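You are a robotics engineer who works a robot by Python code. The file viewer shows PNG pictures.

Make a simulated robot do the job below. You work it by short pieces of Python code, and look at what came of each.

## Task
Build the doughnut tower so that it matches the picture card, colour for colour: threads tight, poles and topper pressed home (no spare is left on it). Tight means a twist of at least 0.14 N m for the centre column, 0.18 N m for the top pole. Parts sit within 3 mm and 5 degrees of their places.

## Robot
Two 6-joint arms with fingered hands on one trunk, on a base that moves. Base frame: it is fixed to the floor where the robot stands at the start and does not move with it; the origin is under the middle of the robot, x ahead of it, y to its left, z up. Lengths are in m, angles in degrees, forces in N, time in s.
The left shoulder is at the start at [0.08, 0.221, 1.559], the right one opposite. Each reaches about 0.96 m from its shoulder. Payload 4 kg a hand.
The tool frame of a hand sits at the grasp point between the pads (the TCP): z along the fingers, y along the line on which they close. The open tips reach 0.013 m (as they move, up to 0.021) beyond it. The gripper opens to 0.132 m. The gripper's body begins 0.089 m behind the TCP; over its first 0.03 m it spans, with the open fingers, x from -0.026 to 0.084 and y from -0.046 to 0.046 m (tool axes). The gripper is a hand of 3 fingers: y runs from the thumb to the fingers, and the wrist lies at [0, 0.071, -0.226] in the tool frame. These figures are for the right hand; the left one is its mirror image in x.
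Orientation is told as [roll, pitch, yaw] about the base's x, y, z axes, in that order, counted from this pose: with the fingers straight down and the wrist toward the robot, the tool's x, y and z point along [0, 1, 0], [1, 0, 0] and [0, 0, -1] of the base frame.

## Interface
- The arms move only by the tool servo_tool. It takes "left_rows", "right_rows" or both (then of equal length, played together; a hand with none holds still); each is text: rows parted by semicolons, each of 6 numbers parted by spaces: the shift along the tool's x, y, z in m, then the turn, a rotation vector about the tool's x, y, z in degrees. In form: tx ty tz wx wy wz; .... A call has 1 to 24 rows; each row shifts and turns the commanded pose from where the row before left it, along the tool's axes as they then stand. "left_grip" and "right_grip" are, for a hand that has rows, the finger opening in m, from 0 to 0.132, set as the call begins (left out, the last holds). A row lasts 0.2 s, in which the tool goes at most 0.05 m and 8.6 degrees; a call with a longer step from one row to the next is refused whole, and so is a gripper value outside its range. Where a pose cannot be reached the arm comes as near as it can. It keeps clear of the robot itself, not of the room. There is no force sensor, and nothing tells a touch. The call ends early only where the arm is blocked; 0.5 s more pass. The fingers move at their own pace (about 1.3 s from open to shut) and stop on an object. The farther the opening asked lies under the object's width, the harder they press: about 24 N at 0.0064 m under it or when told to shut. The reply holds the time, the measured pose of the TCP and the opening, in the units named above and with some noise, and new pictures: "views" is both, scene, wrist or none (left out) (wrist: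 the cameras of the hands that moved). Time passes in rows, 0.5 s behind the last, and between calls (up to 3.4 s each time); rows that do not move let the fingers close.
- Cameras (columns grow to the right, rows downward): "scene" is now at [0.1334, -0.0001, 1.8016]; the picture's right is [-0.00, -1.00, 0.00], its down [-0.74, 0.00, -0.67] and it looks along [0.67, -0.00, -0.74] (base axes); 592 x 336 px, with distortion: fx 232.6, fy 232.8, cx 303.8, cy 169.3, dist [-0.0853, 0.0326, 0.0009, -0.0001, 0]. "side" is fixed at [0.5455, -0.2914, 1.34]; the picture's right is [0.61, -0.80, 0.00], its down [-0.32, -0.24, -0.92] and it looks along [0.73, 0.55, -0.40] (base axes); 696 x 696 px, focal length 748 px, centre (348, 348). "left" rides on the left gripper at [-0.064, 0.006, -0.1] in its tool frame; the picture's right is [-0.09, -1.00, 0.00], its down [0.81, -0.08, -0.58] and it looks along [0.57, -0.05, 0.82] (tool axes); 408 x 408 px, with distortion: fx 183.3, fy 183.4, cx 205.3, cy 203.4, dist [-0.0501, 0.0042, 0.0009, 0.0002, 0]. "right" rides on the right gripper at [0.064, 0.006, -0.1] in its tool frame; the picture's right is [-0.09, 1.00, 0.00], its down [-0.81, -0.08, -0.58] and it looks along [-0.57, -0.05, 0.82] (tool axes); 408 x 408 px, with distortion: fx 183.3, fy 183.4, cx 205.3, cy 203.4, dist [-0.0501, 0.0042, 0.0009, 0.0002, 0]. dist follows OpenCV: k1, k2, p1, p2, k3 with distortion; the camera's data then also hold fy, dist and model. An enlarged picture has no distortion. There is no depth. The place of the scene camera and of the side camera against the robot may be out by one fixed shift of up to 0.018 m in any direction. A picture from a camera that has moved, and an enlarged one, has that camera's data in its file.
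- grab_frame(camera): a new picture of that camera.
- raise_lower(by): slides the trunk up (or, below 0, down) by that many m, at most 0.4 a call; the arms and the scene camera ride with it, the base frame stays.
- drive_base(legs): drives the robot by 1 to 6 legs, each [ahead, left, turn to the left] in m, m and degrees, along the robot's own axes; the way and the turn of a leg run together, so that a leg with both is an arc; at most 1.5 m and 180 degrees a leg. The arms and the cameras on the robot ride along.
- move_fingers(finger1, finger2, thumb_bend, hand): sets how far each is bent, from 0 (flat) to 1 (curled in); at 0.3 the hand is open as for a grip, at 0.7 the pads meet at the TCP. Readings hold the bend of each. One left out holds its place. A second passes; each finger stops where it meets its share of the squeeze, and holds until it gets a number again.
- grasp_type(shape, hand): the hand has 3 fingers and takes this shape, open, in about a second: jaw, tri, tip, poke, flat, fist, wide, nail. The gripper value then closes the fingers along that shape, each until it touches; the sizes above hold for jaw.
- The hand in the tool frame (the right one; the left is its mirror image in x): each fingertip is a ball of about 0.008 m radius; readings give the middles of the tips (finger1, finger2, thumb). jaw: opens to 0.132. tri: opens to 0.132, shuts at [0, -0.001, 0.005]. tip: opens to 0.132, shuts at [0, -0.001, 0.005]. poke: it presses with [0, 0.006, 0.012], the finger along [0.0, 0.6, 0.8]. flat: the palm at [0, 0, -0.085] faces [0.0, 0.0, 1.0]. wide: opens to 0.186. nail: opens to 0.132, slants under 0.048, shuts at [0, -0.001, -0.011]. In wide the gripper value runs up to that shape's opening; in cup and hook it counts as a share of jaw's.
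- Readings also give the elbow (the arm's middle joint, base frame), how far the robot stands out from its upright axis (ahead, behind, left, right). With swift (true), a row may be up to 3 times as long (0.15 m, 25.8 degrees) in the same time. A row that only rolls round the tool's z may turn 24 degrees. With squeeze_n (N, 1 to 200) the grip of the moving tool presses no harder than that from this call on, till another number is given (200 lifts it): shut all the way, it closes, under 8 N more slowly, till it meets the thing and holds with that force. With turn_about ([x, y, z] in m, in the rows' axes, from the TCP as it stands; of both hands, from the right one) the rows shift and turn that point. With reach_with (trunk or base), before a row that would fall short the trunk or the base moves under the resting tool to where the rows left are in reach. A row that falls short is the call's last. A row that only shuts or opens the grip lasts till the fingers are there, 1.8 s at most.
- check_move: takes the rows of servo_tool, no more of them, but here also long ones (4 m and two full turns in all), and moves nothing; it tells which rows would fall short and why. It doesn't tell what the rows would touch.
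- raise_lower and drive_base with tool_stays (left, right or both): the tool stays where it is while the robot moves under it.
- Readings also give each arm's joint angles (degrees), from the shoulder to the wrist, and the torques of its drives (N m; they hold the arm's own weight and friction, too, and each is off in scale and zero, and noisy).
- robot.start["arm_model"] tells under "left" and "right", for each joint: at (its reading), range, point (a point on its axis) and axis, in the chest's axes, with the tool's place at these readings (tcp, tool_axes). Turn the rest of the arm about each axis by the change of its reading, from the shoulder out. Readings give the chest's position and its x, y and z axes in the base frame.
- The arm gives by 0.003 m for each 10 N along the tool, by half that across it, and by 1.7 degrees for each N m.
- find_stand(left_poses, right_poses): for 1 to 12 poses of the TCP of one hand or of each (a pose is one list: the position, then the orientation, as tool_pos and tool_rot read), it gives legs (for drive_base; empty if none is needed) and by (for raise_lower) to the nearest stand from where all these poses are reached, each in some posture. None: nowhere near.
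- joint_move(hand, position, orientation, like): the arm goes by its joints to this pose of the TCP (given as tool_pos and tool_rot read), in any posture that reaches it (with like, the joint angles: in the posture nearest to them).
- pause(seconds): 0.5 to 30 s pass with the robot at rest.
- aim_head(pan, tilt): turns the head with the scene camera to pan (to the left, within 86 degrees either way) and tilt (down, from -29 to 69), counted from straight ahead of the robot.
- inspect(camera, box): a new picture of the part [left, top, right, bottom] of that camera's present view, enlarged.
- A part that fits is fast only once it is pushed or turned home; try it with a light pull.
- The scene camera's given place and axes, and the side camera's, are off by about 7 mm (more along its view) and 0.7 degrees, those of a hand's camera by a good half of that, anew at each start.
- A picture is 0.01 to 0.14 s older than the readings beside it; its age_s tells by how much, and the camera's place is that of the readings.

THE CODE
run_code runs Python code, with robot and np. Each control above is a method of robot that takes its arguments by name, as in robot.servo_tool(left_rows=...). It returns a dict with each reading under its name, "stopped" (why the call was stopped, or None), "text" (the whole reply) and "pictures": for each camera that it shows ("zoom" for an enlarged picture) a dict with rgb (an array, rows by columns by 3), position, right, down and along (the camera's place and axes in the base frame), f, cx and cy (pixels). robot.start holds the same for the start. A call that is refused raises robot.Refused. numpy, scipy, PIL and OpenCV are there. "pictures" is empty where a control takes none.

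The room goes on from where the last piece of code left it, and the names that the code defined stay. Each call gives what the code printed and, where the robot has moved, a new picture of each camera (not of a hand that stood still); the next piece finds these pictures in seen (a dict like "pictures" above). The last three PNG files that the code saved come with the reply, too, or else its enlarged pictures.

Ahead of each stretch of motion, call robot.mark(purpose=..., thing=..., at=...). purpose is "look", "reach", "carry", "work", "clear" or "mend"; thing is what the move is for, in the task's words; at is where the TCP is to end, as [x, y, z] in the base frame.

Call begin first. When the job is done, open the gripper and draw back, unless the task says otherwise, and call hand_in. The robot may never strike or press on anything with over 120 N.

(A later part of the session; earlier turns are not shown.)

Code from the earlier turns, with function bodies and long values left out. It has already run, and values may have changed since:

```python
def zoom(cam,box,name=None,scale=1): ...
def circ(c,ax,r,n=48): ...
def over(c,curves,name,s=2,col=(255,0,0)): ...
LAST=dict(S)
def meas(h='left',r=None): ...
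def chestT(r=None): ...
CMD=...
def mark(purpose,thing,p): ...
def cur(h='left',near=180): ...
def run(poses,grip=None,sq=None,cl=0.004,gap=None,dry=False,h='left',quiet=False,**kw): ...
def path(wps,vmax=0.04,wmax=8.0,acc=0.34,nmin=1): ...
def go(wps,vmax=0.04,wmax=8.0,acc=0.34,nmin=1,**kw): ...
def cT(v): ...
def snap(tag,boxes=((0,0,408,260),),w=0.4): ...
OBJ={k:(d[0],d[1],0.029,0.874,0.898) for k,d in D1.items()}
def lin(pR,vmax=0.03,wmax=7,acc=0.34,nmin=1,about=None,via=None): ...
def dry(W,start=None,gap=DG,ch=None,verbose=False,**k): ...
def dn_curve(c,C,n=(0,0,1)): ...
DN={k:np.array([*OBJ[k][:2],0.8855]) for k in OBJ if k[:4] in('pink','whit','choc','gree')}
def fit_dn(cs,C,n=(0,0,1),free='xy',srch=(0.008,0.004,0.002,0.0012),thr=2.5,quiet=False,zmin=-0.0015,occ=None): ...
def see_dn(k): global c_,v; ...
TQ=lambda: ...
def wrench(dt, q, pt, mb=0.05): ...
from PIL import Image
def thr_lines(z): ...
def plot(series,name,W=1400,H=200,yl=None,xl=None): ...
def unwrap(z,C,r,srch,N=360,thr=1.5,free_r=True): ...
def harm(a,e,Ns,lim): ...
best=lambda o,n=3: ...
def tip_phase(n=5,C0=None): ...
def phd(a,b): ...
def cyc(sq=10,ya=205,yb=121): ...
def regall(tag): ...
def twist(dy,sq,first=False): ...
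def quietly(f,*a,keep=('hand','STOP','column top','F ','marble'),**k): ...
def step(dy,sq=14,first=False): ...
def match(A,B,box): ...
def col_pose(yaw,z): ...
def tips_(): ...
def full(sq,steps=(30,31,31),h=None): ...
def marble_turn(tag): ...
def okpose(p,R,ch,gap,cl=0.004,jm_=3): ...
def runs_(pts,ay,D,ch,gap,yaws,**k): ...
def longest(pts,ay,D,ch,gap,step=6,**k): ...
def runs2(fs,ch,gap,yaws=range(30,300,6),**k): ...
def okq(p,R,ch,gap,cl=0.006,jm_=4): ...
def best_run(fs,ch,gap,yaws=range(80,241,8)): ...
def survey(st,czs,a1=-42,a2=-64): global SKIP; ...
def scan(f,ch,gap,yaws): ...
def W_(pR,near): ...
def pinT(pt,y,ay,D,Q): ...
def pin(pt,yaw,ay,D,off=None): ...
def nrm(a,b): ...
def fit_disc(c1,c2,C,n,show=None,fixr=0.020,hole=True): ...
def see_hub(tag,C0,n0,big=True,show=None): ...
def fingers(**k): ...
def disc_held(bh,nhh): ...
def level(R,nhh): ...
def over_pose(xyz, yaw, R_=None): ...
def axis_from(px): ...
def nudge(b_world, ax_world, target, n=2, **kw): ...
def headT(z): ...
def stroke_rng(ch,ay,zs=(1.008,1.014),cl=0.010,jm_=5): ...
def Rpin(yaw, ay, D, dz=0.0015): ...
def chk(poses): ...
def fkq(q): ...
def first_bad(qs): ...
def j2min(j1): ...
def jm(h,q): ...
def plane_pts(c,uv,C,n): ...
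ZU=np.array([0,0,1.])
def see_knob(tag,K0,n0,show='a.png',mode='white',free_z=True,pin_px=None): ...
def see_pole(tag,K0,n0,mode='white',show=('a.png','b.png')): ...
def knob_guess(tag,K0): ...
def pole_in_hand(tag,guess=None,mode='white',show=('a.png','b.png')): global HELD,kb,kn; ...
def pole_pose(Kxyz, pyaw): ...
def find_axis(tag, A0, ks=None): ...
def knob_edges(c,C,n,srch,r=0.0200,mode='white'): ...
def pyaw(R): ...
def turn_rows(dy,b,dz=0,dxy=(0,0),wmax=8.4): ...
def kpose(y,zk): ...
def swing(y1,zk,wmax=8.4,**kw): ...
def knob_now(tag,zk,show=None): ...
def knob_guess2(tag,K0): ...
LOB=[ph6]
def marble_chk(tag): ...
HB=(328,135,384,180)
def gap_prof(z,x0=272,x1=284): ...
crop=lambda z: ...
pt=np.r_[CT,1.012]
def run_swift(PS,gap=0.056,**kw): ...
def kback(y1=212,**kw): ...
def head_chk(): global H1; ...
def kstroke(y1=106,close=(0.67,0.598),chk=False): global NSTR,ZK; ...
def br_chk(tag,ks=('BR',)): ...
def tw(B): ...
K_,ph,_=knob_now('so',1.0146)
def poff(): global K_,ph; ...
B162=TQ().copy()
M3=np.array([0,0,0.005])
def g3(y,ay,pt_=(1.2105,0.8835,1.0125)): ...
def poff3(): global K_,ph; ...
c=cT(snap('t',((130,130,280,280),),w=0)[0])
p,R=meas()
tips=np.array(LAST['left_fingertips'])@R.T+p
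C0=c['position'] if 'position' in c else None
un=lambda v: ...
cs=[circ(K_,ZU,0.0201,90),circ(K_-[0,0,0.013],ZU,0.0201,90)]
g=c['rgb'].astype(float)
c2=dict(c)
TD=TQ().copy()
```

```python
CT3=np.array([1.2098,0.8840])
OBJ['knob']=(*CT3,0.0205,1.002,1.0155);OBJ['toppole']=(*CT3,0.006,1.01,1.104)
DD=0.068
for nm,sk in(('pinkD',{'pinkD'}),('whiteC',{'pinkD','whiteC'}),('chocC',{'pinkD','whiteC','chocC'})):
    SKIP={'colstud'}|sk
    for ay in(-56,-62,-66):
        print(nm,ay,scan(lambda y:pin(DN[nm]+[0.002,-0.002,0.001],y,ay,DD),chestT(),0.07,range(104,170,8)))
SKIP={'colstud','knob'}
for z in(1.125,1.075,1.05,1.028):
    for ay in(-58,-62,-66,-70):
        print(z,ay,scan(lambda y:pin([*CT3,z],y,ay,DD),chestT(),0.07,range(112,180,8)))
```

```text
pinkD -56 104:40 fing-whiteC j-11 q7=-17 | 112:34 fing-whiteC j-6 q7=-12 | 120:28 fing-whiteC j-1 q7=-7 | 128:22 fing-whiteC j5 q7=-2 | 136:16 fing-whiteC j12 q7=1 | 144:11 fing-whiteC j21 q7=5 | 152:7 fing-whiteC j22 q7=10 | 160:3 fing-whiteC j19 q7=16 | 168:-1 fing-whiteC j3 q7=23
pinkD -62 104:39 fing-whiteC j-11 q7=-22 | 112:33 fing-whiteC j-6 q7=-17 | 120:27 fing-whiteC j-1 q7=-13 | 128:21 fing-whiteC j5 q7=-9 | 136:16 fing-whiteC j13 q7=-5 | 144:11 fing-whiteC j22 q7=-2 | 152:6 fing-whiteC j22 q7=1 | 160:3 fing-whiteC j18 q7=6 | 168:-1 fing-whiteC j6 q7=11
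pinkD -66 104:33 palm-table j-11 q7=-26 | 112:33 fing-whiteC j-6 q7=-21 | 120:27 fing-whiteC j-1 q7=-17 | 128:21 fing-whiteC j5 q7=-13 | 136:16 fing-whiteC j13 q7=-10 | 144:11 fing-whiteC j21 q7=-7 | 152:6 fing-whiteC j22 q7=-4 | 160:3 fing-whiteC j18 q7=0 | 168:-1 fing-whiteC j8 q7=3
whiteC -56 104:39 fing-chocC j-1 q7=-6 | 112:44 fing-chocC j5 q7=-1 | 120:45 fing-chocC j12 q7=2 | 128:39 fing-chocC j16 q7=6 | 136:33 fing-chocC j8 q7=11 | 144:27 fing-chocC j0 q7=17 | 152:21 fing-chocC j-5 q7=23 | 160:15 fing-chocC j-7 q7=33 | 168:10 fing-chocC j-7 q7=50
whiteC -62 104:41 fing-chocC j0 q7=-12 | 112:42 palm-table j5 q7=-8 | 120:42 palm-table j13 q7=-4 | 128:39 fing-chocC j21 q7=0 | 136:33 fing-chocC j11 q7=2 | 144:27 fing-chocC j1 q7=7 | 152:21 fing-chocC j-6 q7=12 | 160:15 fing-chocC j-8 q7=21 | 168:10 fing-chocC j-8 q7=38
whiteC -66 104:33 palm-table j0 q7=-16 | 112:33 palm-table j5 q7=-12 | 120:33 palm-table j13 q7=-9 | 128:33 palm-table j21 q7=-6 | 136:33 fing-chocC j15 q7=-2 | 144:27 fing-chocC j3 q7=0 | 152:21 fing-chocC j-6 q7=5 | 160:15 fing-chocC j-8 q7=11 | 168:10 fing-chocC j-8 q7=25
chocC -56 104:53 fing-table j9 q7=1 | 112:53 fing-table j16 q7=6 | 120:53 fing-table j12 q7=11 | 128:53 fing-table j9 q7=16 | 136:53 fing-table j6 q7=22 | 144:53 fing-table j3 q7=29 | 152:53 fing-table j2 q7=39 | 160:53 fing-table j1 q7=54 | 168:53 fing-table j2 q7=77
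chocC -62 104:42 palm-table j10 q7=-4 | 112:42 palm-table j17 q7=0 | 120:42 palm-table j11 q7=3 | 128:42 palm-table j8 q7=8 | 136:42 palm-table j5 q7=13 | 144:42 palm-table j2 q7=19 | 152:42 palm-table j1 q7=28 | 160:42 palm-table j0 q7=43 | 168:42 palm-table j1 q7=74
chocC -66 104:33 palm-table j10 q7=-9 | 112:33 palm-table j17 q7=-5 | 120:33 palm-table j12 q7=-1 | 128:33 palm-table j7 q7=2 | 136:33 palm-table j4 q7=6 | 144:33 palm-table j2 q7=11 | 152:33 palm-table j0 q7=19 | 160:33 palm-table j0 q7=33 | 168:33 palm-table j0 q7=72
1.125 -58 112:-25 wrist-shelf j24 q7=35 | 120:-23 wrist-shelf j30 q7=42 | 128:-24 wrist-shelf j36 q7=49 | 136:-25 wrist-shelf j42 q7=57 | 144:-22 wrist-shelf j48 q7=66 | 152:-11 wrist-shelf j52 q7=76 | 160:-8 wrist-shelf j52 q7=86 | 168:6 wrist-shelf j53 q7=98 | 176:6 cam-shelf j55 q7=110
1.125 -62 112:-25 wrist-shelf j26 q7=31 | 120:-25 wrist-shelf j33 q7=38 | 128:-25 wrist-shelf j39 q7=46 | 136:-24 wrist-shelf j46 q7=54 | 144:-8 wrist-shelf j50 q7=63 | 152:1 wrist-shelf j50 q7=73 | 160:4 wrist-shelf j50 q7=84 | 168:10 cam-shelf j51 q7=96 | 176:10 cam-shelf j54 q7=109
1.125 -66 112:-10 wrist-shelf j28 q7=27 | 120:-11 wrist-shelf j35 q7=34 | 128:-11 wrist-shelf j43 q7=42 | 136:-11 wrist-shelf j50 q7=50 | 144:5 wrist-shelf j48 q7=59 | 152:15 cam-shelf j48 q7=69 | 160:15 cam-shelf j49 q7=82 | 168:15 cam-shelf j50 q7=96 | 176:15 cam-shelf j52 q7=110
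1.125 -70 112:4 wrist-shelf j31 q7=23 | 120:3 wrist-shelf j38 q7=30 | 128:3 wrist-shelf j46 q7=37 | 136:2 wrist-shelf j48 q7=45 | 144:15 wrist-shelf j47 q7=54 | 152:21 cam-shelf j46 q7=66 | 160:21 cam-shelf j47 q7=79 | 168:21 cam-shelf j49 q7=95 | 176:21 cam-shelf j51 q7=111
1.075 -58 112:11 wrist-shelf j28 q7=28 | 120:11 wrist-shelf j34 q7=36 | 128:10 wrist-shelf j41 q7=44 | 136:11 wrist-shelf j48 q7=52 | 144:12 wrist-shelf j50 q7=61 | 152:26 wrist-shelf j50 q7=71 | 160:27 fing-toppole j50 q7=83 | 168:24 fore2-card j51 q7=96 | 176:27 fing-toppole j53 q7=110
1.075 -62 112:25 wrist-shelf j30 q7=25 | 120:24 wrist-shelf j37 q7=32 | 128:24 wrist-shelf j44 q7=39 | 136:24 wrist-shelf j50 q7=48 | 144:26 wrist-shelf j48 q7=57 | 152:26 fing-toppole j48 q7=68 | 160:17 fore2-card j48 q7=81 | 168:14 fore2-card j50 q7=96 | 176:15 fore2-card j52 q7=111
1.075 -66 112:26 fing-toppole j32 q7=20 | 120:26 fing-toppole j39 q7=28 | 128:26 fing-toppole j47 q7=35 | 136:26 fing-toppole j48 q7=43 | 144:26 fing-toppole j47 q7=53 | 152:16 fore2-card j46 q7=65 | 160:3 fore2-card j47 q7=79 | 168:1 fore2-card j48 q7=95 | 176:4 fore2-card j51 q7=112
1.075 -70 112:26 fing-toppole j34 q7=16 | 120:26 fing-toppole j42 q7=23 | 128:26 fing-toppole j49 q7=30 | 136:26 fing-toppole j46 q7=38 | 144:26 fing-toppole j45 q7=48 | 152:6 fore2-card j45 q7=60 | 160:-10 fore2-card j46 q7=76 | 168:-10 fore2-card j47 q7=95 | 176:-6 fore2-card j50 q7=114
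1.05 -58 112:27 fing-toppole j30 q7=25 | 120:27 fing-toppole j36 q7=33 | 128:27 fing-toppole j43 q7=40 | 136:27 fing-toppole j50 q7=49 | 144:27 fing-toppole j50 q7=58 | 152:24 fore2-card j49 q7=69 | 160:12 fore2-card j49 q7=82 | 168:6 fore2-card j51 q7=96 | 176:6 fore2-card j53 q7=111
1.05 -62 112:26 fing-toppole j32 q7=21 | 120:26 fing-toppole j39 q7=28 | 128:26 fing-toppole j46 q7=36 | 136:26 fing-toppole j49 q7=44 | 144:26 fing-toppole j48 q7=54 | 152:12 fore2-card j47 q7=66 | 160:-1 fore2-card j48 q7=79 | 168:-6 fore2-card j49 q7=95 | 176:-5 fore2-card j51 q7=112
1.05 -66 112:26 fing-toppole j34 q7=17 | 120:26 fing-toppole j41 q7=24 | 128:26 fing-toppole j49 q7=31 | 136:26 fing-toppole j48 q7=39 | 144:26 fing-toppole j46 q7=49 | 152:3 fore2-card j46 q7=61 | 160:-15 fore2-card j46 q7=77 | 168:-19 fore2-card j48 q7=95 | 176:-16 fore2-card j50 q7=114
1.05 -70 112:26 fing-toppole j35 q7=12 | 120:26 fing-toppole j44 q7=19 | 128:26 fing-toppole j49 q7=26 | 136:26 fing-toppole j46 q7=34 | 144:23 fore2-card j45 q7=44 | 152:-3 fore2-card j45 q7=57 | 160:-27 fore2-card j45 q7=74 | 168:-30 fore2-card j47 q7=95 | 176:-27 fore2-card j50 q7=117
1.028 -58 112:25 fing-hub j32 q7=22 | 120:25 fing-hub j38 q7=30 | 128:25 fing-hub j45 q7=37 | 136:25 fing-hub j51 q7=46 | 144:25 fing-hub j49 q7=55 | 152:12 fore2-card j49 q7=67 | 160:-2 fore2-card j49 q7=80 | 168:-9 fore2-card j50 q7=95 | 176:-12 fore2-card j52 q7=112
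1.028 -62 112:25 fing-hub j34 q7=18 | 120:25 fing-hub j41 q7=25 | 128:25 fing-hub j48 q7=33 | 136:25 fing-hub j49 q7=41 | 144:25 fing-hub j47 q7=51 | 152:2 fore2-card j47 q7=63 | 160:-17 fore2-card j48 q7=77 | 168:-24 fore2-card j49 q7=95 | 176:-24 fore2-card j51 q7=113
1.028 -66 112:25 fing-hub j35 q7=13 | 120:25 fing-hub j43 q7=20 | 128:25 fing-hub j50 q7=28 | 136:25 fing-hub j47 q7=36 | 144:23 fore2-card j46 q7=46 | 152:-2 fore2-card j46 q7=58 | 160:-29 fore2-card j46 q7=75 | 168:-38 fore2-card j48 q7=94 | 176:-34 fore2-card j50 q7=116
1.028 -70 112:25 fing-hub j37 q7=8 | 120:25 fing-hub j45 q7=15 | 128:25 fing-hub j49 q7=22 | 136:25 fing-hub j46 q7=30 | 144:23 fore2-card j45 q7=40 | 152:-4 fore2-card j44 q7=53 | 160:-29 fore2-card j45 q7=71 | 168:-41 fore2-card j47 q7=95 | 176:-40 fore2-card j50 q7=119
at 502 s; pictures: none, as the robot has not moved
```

```python
SKIP={'colstud','knob','hub'}
def Wp(pt_,y,ay,D=0.068,near=None): return W_(pin(pt_,y,ay,D),y if near is None else near)
def fwd(y): y=np.radians(y);return np.array([np.sin(y),-np.cos(y),0])
PD=DN['pinkD']+[0.002,-0.002,0.001]
W=[Wp([1.204,0.852,1.017],162,-38),Wp([1.14,0.80,1.03],140,-52),Wp([0.93,0.735,0.99],132,-61),Wp(PD-fwd(136)*0.008+[0,0,0.035],136,-64)]
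print(cur());print(np.round(W,3))
print(dry(W,gap=0.07,verbose=True));PS=path(W);print(chk(PS))
```

```text
[  1.2114   0.8823   1.0121 170.0002 -23.9999   0.0003]
[[  1.206   0.853   1.025 149.417 -37.108  -8.934]
 [  1.141   0.799   1.038 124.083 -50.687 -13.706]
 [  0.93    0.733   0.998 112.129 -59.258 -18.52 ]
 [  0.777   0.687   0.93  114.232 -62.063 -20.696]]
1 [1.2113 0.8799 1.0135] [ 18.  39.   0.  60.  22. -59. 111.] 0.01 wrist-shelf
2 [1.2106 0.8742 1.0164] [ 18.  37.   0.  63.  21. -60. 107.] 0.011 wrist-shelf
3 [1.2085 0.864  1.0207] [ 17.  33.   0.  69.  21. -62. 101.] 0.018 fing-disc
4 [1.2053 0.8522 1.0249] [ 16.  29.   0.  75.  22. -63.  94.] 0.021 fing-disc
5 [1.196  0.8393 1.0292] [ 17.  25.   0.  82.  26. -64.  86.] 0.025 fing-disc
6 [1.1798 0.825  1.0334] [ 19.  20.   0.  88.  31. -66.  77.] 0.028 fore2-card
7 [1.1554 0.8079 1.037 ] [ 22.  14.   0.  95.  37. -69.  67.] 0.014 neck-card
8 [1.1222 0.7902 1.0367] [ 25.   8.   0. 102.  42. -71.  59.] -0.002 neck-card
9 [1.0869 0.7774 1.0322] [ 29.   2.   0. 106.  46. -73.  53.] 0.007 palm-card
10 [1.0512 0.7666 1.0259] [ 33.  -2.   0. 110.  50. -75.  47.] 0.031 palm-card
11 [1.0155 0.7568 1.0186] [ 38.  -7.   0. 112.  54. -78.  41.] 0.049 fing-card
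12 [0.9798 0.7472 1.0105] [ 44. -11.   0. 114.  57. -81.  34.] 0.068 fing-card
13 [0.9444 0.7375 1.0016] [ 50. -14.   0. 115.  60. -85.  28.] 0.085 fing-chocC
14 [0.9095 0.727  0.9915] [ 57. -17.   0. 115.  61. -88.  22.] 0.075 fing-chocC
15 [0.8753 0.7166 0.9792] [ 64. -20.   0. 115.  63. -92.  16.] 0.064 fing-chocC
16 [0.8418 0.7066 0.9648] [ 72. -22.   0. 113.  63. -97.   9.] 0.048 fing-whiteC
17 [0.8092 0.6968 0.9484] [  80.  -22.    0.  111.   63. -102.    2.] 0.032 fing-whiteC
18 [0.7874 0.6904 0.9363] [  86.  -23.    0.  109.   62. -105.   -2.] 0.024 fing-pinkD
19 [0.7767 0.6873 0.93  ] [  88.  -23.    0.  107.   61. -106.   -4.] 0.02 fing-pinkD
(19, ((-0.0017, 'neck-card', 8), 8.8, 'maxdq', 9.6))
every row is in reach
at 502 s; pictures: scene, side
```

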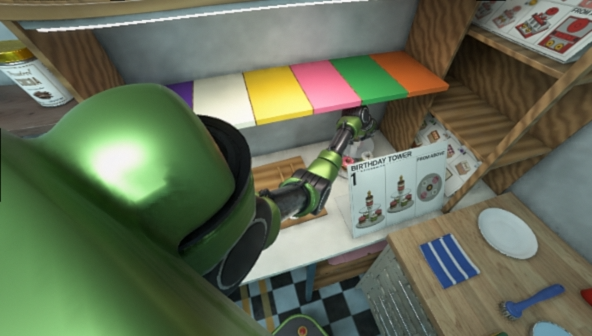

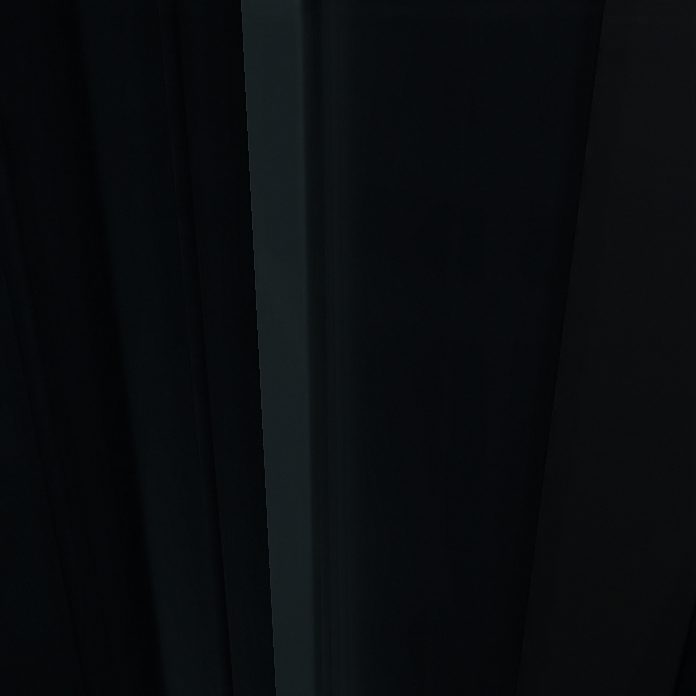

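```python
W=[Wp([1.200,0.853,1.017],158,-38),Wp([1.125,0.836,1.032],136,-49),Wp([0.98,0.79,1.005],130,-58),Wp(PD-fwd(136)*0.008+[0,0,0.035],136,-64)]
print(dry(W,gap=0.07,verbose=True));PS=path(W);print(chk(PS))
```

```text
1 [1.2112 0.8791 1.0132] [ 19.  39.   0.  60.  23. -59. 110.] 0.01 fing-disc
2 [1.2104 0.8728 1.0155] [ 18.  37.   0.  63.  22. -61. 106.] 0.011 wrist-shelf
3 [1.2075 0.8641 1.0193] [ 17.  34.   0.  69.  23. -63. 100.] 0.015 wrist-shelf
4 [1.2032 0.8561 1.0233] [ 18.  30.   0.  74.  25. -64.  92.] 0.02 fing-disc
5 [1.1944 0.85   1.0279] [ 19.  27.   0.  79.  29. -67.  83.] 0.024 fing-disc
6 [1.1756 0.8454 1.0333] [ 22.  23.   0.  84.  34. -71.  73.] 0.024 wrist-shelf
7 [1.1478 0.8403 1.0382] [ 26.  19.   0.  90.  41. -75.  64.] 0.024 wrist-shelf
8 [1.111  0.8312 1.0391] [ 30.  14.   0.  95.  46. -79.  55.] 0.033 wrist-shelf
9 [1.0747 0.8206 1.0342] [ 35.   9.   0. 100.  50. -82.  49.] 0.047 wrist-shelf
10 [1.039  0.8093 1.0269] [ 39.   4.   0. 103.  53. -84.  43.] 0.062 wrist-shelf
11 [1.0037 0.7972 1.0185] [ 44.  -0.   0. 106.  56. -86.  37.] 0.079 wrist-shelf
12 [0.9689 0.7841 1.0098] [ 48.  -5.   0. 109.  58. -87.  32.] 0.097 wrist-shelf
13 [0.935  0.7698 0.9995] [ 53.  -9.   0. 110.  60. -89.  27.] 0.084 fing-chocC
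14 [0.9021 0.7546 0.9875] [ 59. -13.   0. 111.  62. -91.  21.] 0.071 fing-chocC
15 [0.87   0.7386 0.9744] [ 65. -16.   0. 111.  63. -94.  15.] 0.06 fing-chocC
16 [0.8386 0.722  0.9603] [ 72. -19.   0. 111.  63. -97.   9.] 0.044 fing-whiteC
17 [0.8077 0.705  0.9455] [  80.  -21.    0.  109.   63. -102.    3.] 0.029 fing-whiteC
18 [0.787  0.6932 0.9352] [  85.  -22.    0.  108.   62. -105.   -2.] 0.024 fing-pinkD
19 [0.7767 0.6873 0.93  ] [  88.  -23.    0.  107.   61. -106.   -4.] 0.02 fing-pinkD
(19, ((0.0098, 'fing-disc', 1), 8.8, 'maxdq', 9.9))
every row is in reach
at 502 s; pictures: scene, side
```

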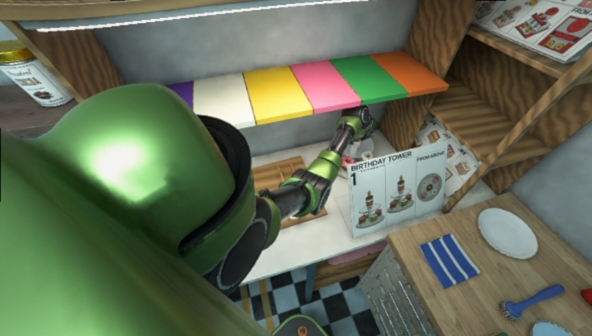

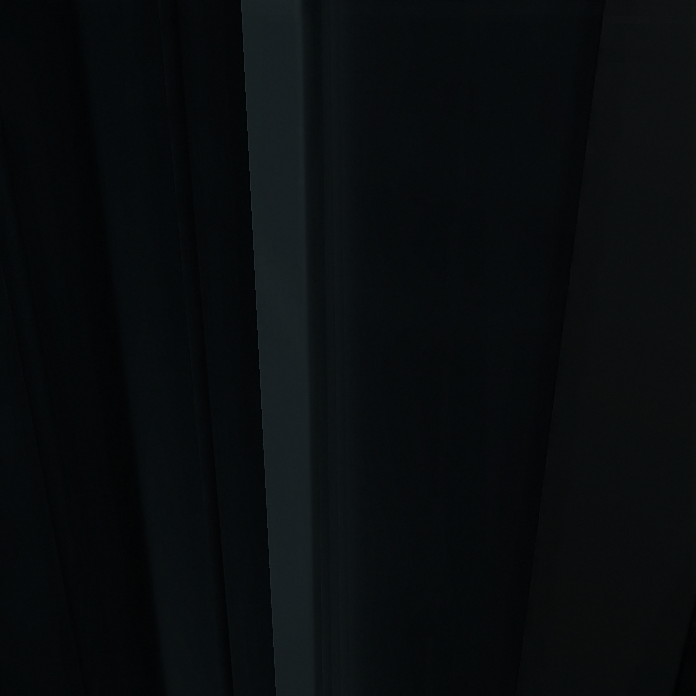

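```python
SKIP={'colstud'}
print(dry(W[:2],gap=0.066))
mark('clear','top pole',W[1][:3])
fingers(finger1=0.50,finger2=0.50,thumb_bend=0.505);print('twist vs open',end=' ');wrench(TD-TQ(),LAST['left_joint angles'],pt)
m=poff3();o=br_chk('m',('BR','BL','FL'))
go(W[:2],gap=0.066)
HV=zoom('scene',HB)
mark('reach','pink doughnut',PD)
go(W[2:],gap=0.072,grip=0.072,sq=8)
print(LAST['left_fingertips'])
see_dn('pinkD')
Image.fromarray(HV['rgb']).resize((1184,950),Image.BICUBIC).save('b.png')
```

```text
(9, ((0.0093, 'fing-knob', 2), 36.9, 'maxdq', 9.3))
t 503.5 bend [0.5, 0.5, 0.5] tips [[-11.4, 40.2, 6.0], [12.3, 41.6, 6.3], [0.1, -43.0, 4.0]]
twist vs open F [-2.1  3.2 -1.8] M [ 0.01  0.   -0.37] +- 0.066 chi 1.4
knob top [1.2082 0.8841 1.0157] lobes -3.8 amp 0.34 inl 174 182 in hand (pinch level) [-3.1  0.8 -0.1]
mid [1.2089 0.8833 1.0055] knob across 0.7 along 0.8 below top 10.1 err [-2.8 -1.  -2. ]
marble BR 5.1 [-1.5  0.6] | BL 7.2 [-1.7  1.3] | FL 7.5 [-2.   0.6] | 
9 rows ((0.0093, 'fing-knob', 2), 36.6, 'maxdq', 9.3) every row is in reach
t 506.5 left p [1.1245 0.8362 1.0385] err mm [-1.4  0.9 -1.2] rot [0.   0.23 0.25] gap 0.0688 q [29.1, 15.6, 0.0, 94.1, 44.0, -78.4, 58.0] chest z 1.468 stopped None
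12 rows ((0.0206, 'fing-pinkD', 12), 8.7, 'maxdq', 8.0) every row is in reach
t 510.3 left p [0.7746 0.6859 0.9308] err mm [-2.1 -1.4  0.8] rot [ 0.11  0.13 -0.04] gap 0.0716 q [90.0, -22.4, 0.0, 107.5, 60.4, -107.6, -5.0] chest z 1.469 stopped None
[[-0.0117, 0.0437, 0.0054], [0.0119, 0.0435, 0.005], [0.0003, -0.0454, 0.0042]]
dn [0.7801 0.6969 0.8865] tilt [0. 0.] k 1.0 inl 41 / 47
moved mm [-0.6 -0.3  0. ]
at 510 s; pictures: scene, left, side, a.png, b.png
```

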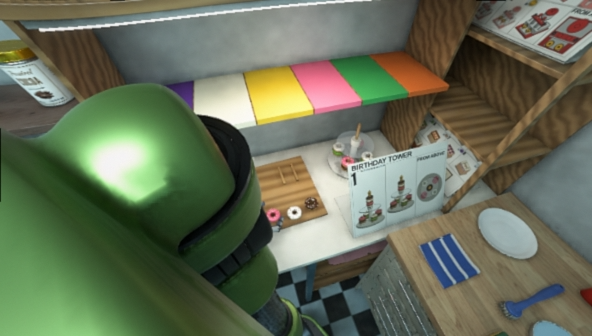

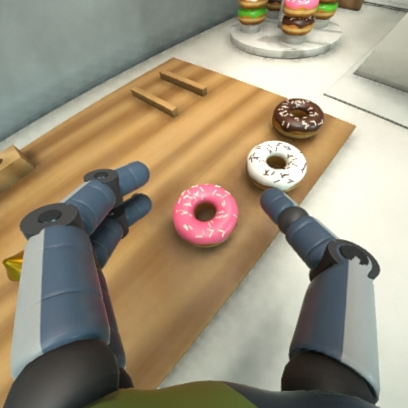

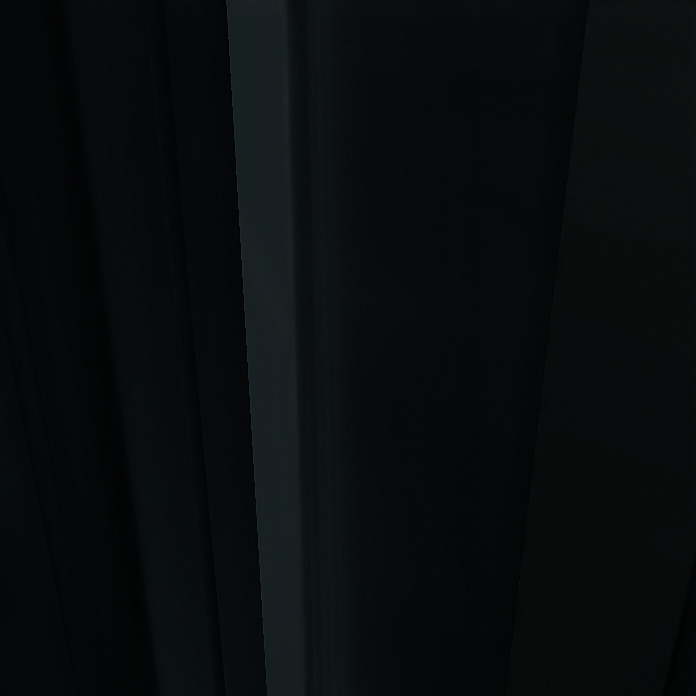

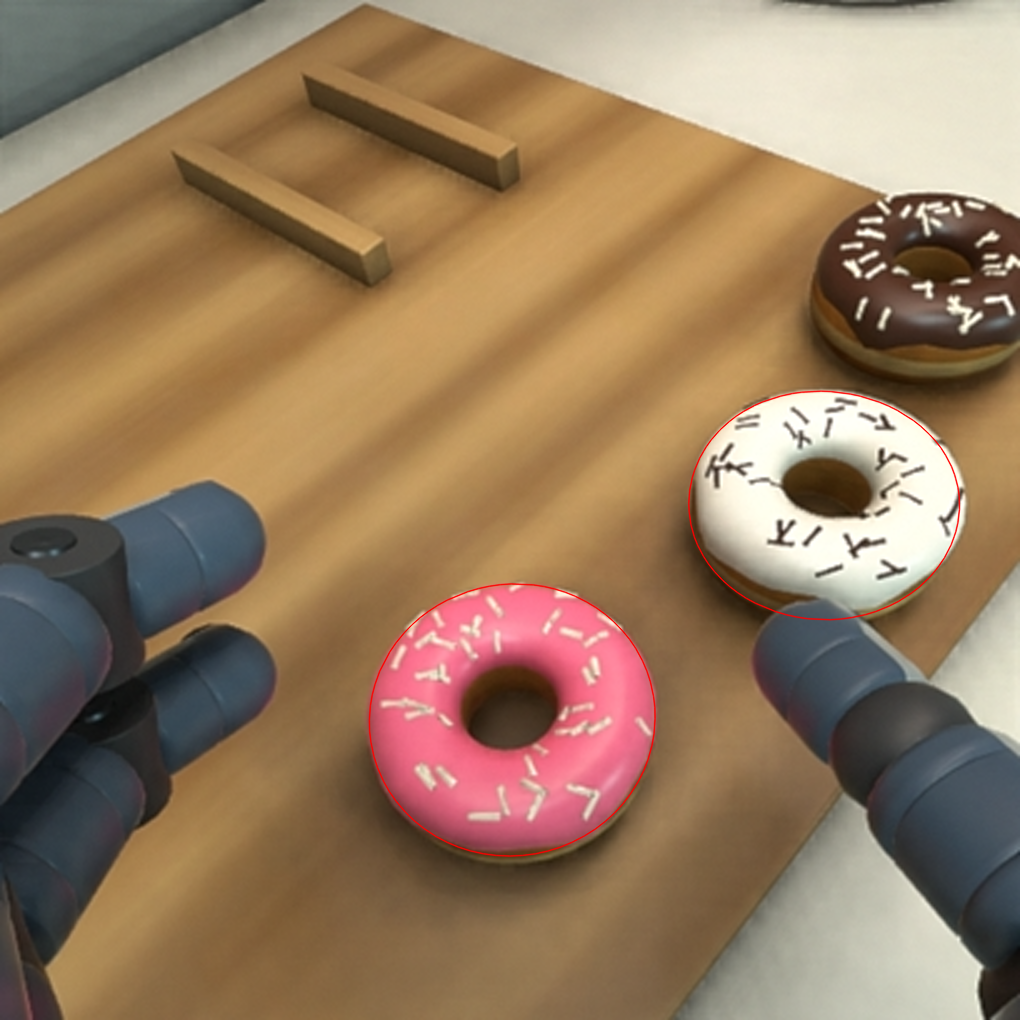

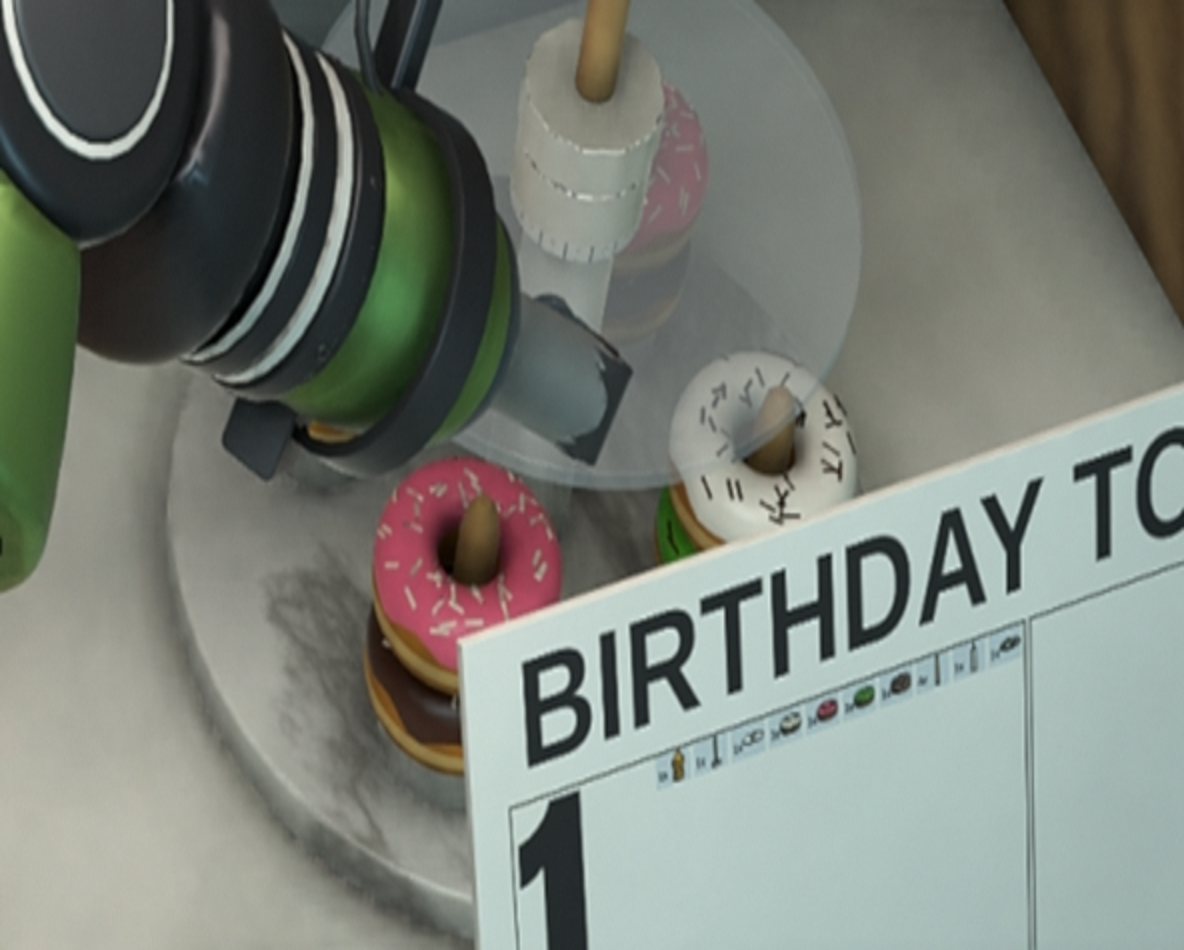

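```python
z=zoom('scene',(348,165,420,235));Image.fromarray(z['rgb']).resize((1080,1050),Image.BICUBIC).save('b.png')
PO=np.array([0.006,-0.001,0.0048])
SKIP={'colstud','pinkD'}
def pinch_at(P_,y,ay,D=0.068): return pin(P_,y,ay,D,off=PO)
tgt=pinch_at(DN['pinkD']+[0.0015,0.001,0.001],136,-64)
run(lin(tgt,0.014,6,0.4),gap=0.072)
def dn_rel(k,free='xy',show='a.png'):
    v=snap(k,((120,115,290,285),),w=0.0)[0];c=cT(v);C,n=fit_dn(c,DN[k],srch=(0.004,0.002,0.0012),free=free)
    p,R=meas();t=np.array(LAST['left_fingertips'])@R.T+p;m=(t[1]+t[2])/2;d=t[1]-t[2];d[2]=0;d=un(d);f_=np.array([d[1],-d[0],0])
    print('tips z',t[:,2].round(4),'doughnut across',((C-m)@f_*1000).round(1),'along',((C-m)@d*1000).round(1),'dz',((C-m)[2]*1000).round(1))
    over(c,[dn_curve(c,C)]+[circ(x,un(x-c['position']),0.008,40) for x in t],show,2.5);return C,m
C,m=dn_rel('pinkD')
```

```text
5 rows ((0.0162, 'fing-whiteC', 5), 9.5, 'maxdq', 2.2) every row is in reach
t 511.8 left p [0.7803 0.6963 0.8935] err mm [-0.4 -0.3 -1.6] rot [ 0.11  0.13 -0.14] gap 0.0716 q [88.2, -20.0, 0.0, 99.7, 59.6, -103.4, -9.0] chest z 1.469 stopped None
dn [0.7806 0.6958 0.8865] tilt [0. 0.] k 1.0 inl 39 / 46
tips z [0.9088 0.8881 0.8837] doughnut across -1.5 along -0.9 dz 0.6
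at 512 s; pictures: scene, left, side, b.png, a.png
```

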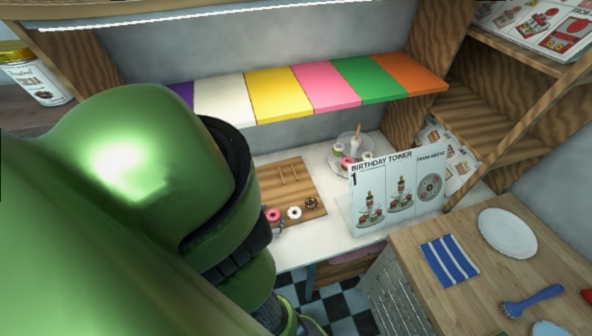

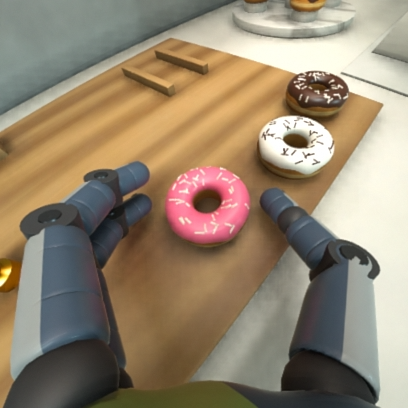

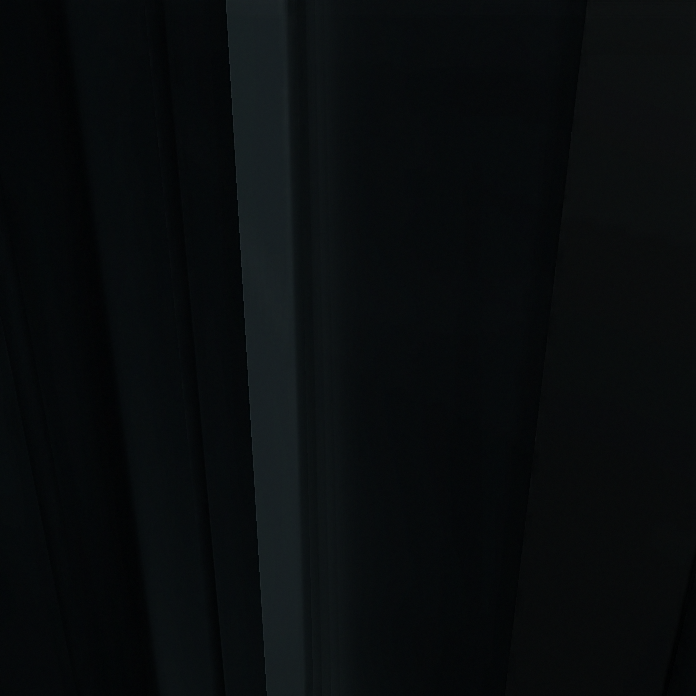

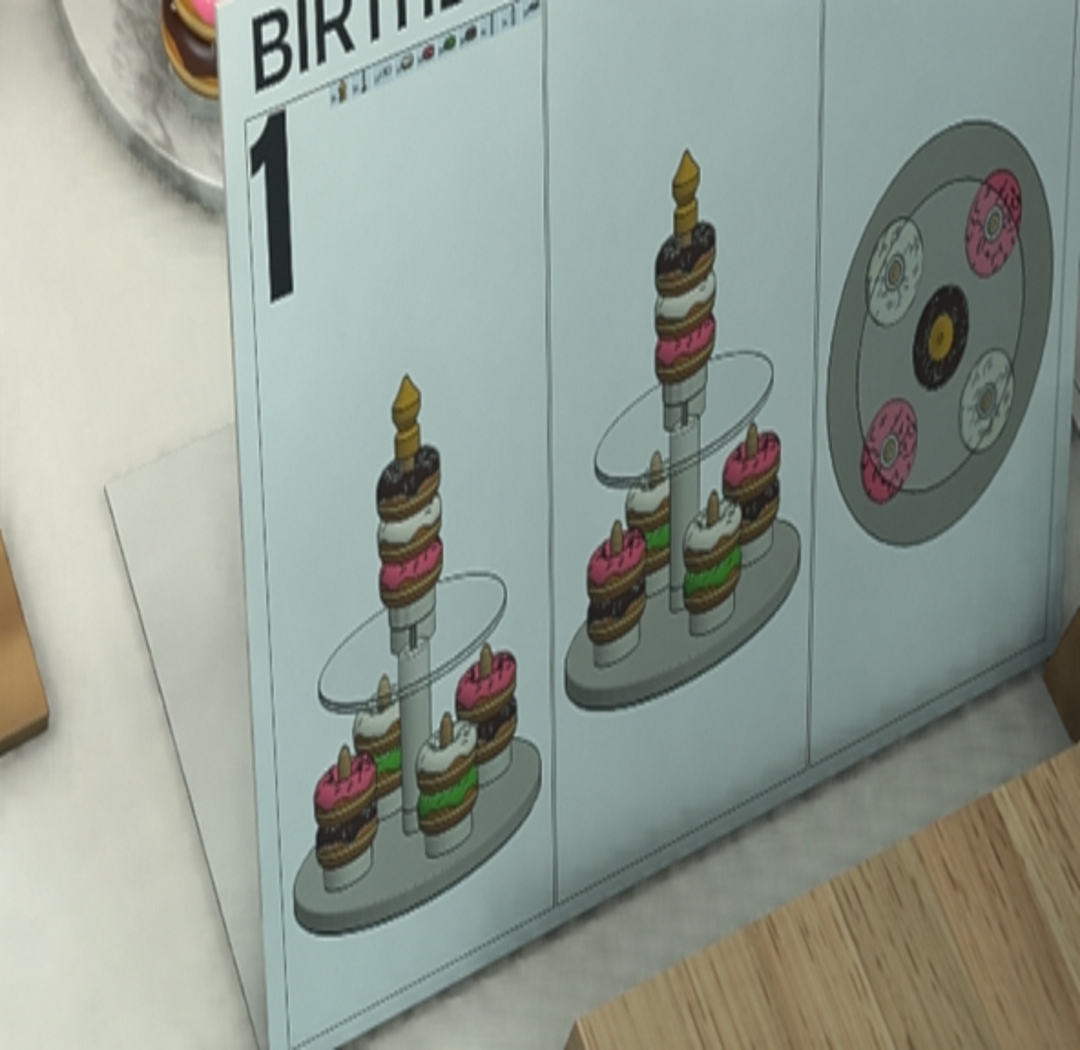

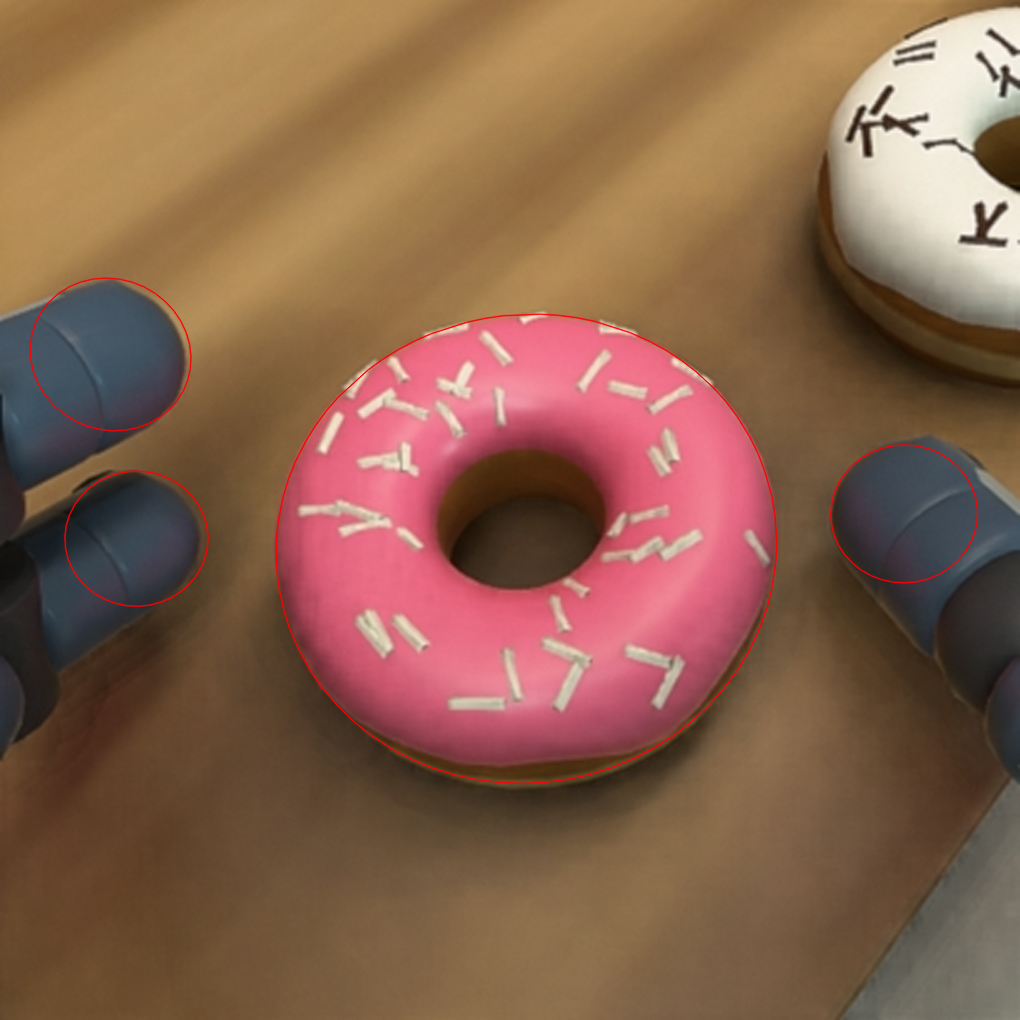

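```python
def close_on(dxyz,g=0.051,sq=8,n=4):
    pc,Rc=CMD['left'];run([(pc+dxyz,Rc)]*n,grip=g,sq=sq,gap=0.06);print(LAST['left_fingertips'])
close_on(np.r_[(C-m)[:2],0.0006])
C,m=dn_rel('pinkD')
```

```text
4 rows ((0.0199, 'fing-whiteC', 4), 12.9, 'maxdq', 0.0) every row is in reach
t 513.1 left p [0.7789 0.6939 0.8956] err mm [-1.3 -1.  -0.1] rot [ 0.18  0.05 -0.15] gap 0.0501 q [88.4, -20.3, 0.0, 100.1, 59.6, -103.6, -9.0] chest z 1.469 stopped None
[[-0.0123, 0.0306, 0.005], [0.0113, 0.0349, 0.0051], [-0.0006, -0.0332, 0.0039]]
dn [0.7796 0.6969 0.8865] tilt [0. 0.] k 1.0 inl 41 / 47
tips z [0.9094 0.8893 0.8888] doughnut across 0.8 along -0.2 dz -2.6
at 513 s; pictures: scene, left, side, a.png
```

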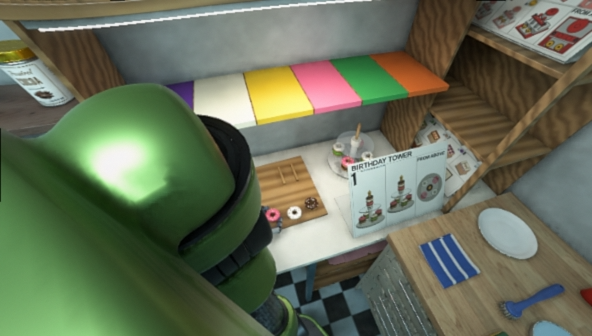

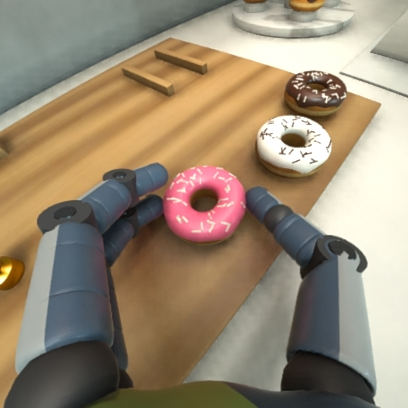

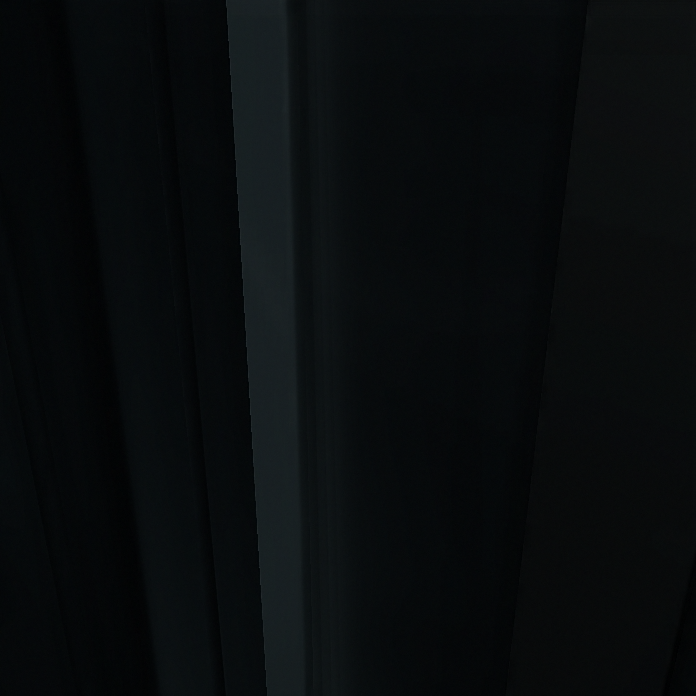

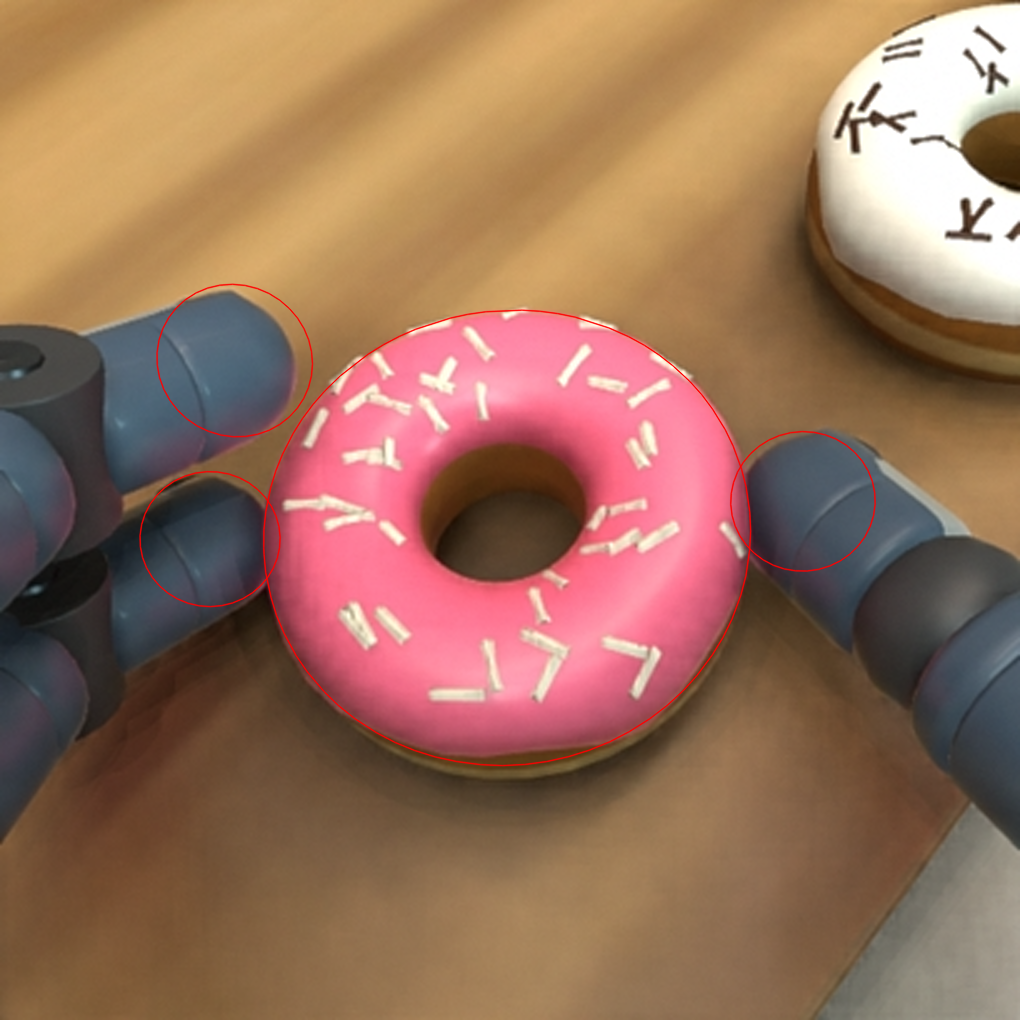

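```python
mark('carry','pink doughnut',[*CT3,1.034])
p,R=meas();DH=R.T@(C-p);NH=R.T@np.array([0,0,1.]);print(DH,NH)
pc,Rc=CMD['left'];run([(pc+np.array([0.002,0.001,1])*[1,1,0]*k*3+[0,0,z_],Rc) for k,z_ in((0,0.004),(0.3,0.013),(0.7,0.024),(1,0.030))],gap=0.055)
def dn_held(show='a.png',free='xyzn'):
    global DH,NH
    p,R=meas();v=snap('held',((120,115,290,285),),w=0.0)[0];c=cT(v);C,n=fit_dn(c,p+R@DH,R@NH,srch=(0.004,0.002,0.0012),free=free,zmin=-0.02)
    print('in hand',((R.T@(C-p))*1000).round(1),'was',(DH*1000).round(1),LAST['left_fingertips'])
    t=np.array(LAST['left_fingertips'])@R.T+p
    over(c,[dn_curve(c,C,n),dn_curve(c,p+R@DH,R@NH)[::2]],show,2.5);return C,n,c
C,n,c=dn_held(free='xyz')
```

```text
[0.0072 0.0003 0.0064] [-0.8837  0.1685 -0.4367]
4 rows ((0.0193, 'fing-whiteC', 2), 12.0, 'maxdq', 2.1) every row is in reach
t 514.3 left p [0.7839 0.6962 0.925 ] err mm [-2.2 -1.7 -0.7] rot [ 0.12  0.27 -0.22] gap 0.0502 q [86.7, -21.3, 0.0, 105.9, 61.0, -104.5, -3.8] chest z 1.469 stopped None
dn [0.7859 0.6998 0.9135] tilt [0.2 0.1] k 1.0 inl 48 / 71
in hand [ 8.6 -0.6  8.6] was [7.2 0.3 6.4] [[-0.0112, 0.0317, 0.0047], [0.0124, 0.034, 0.0055], [-0.0006, -0.0336, 0.0048]]
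at 514 s; pictures: scene, left, side, a.png
```

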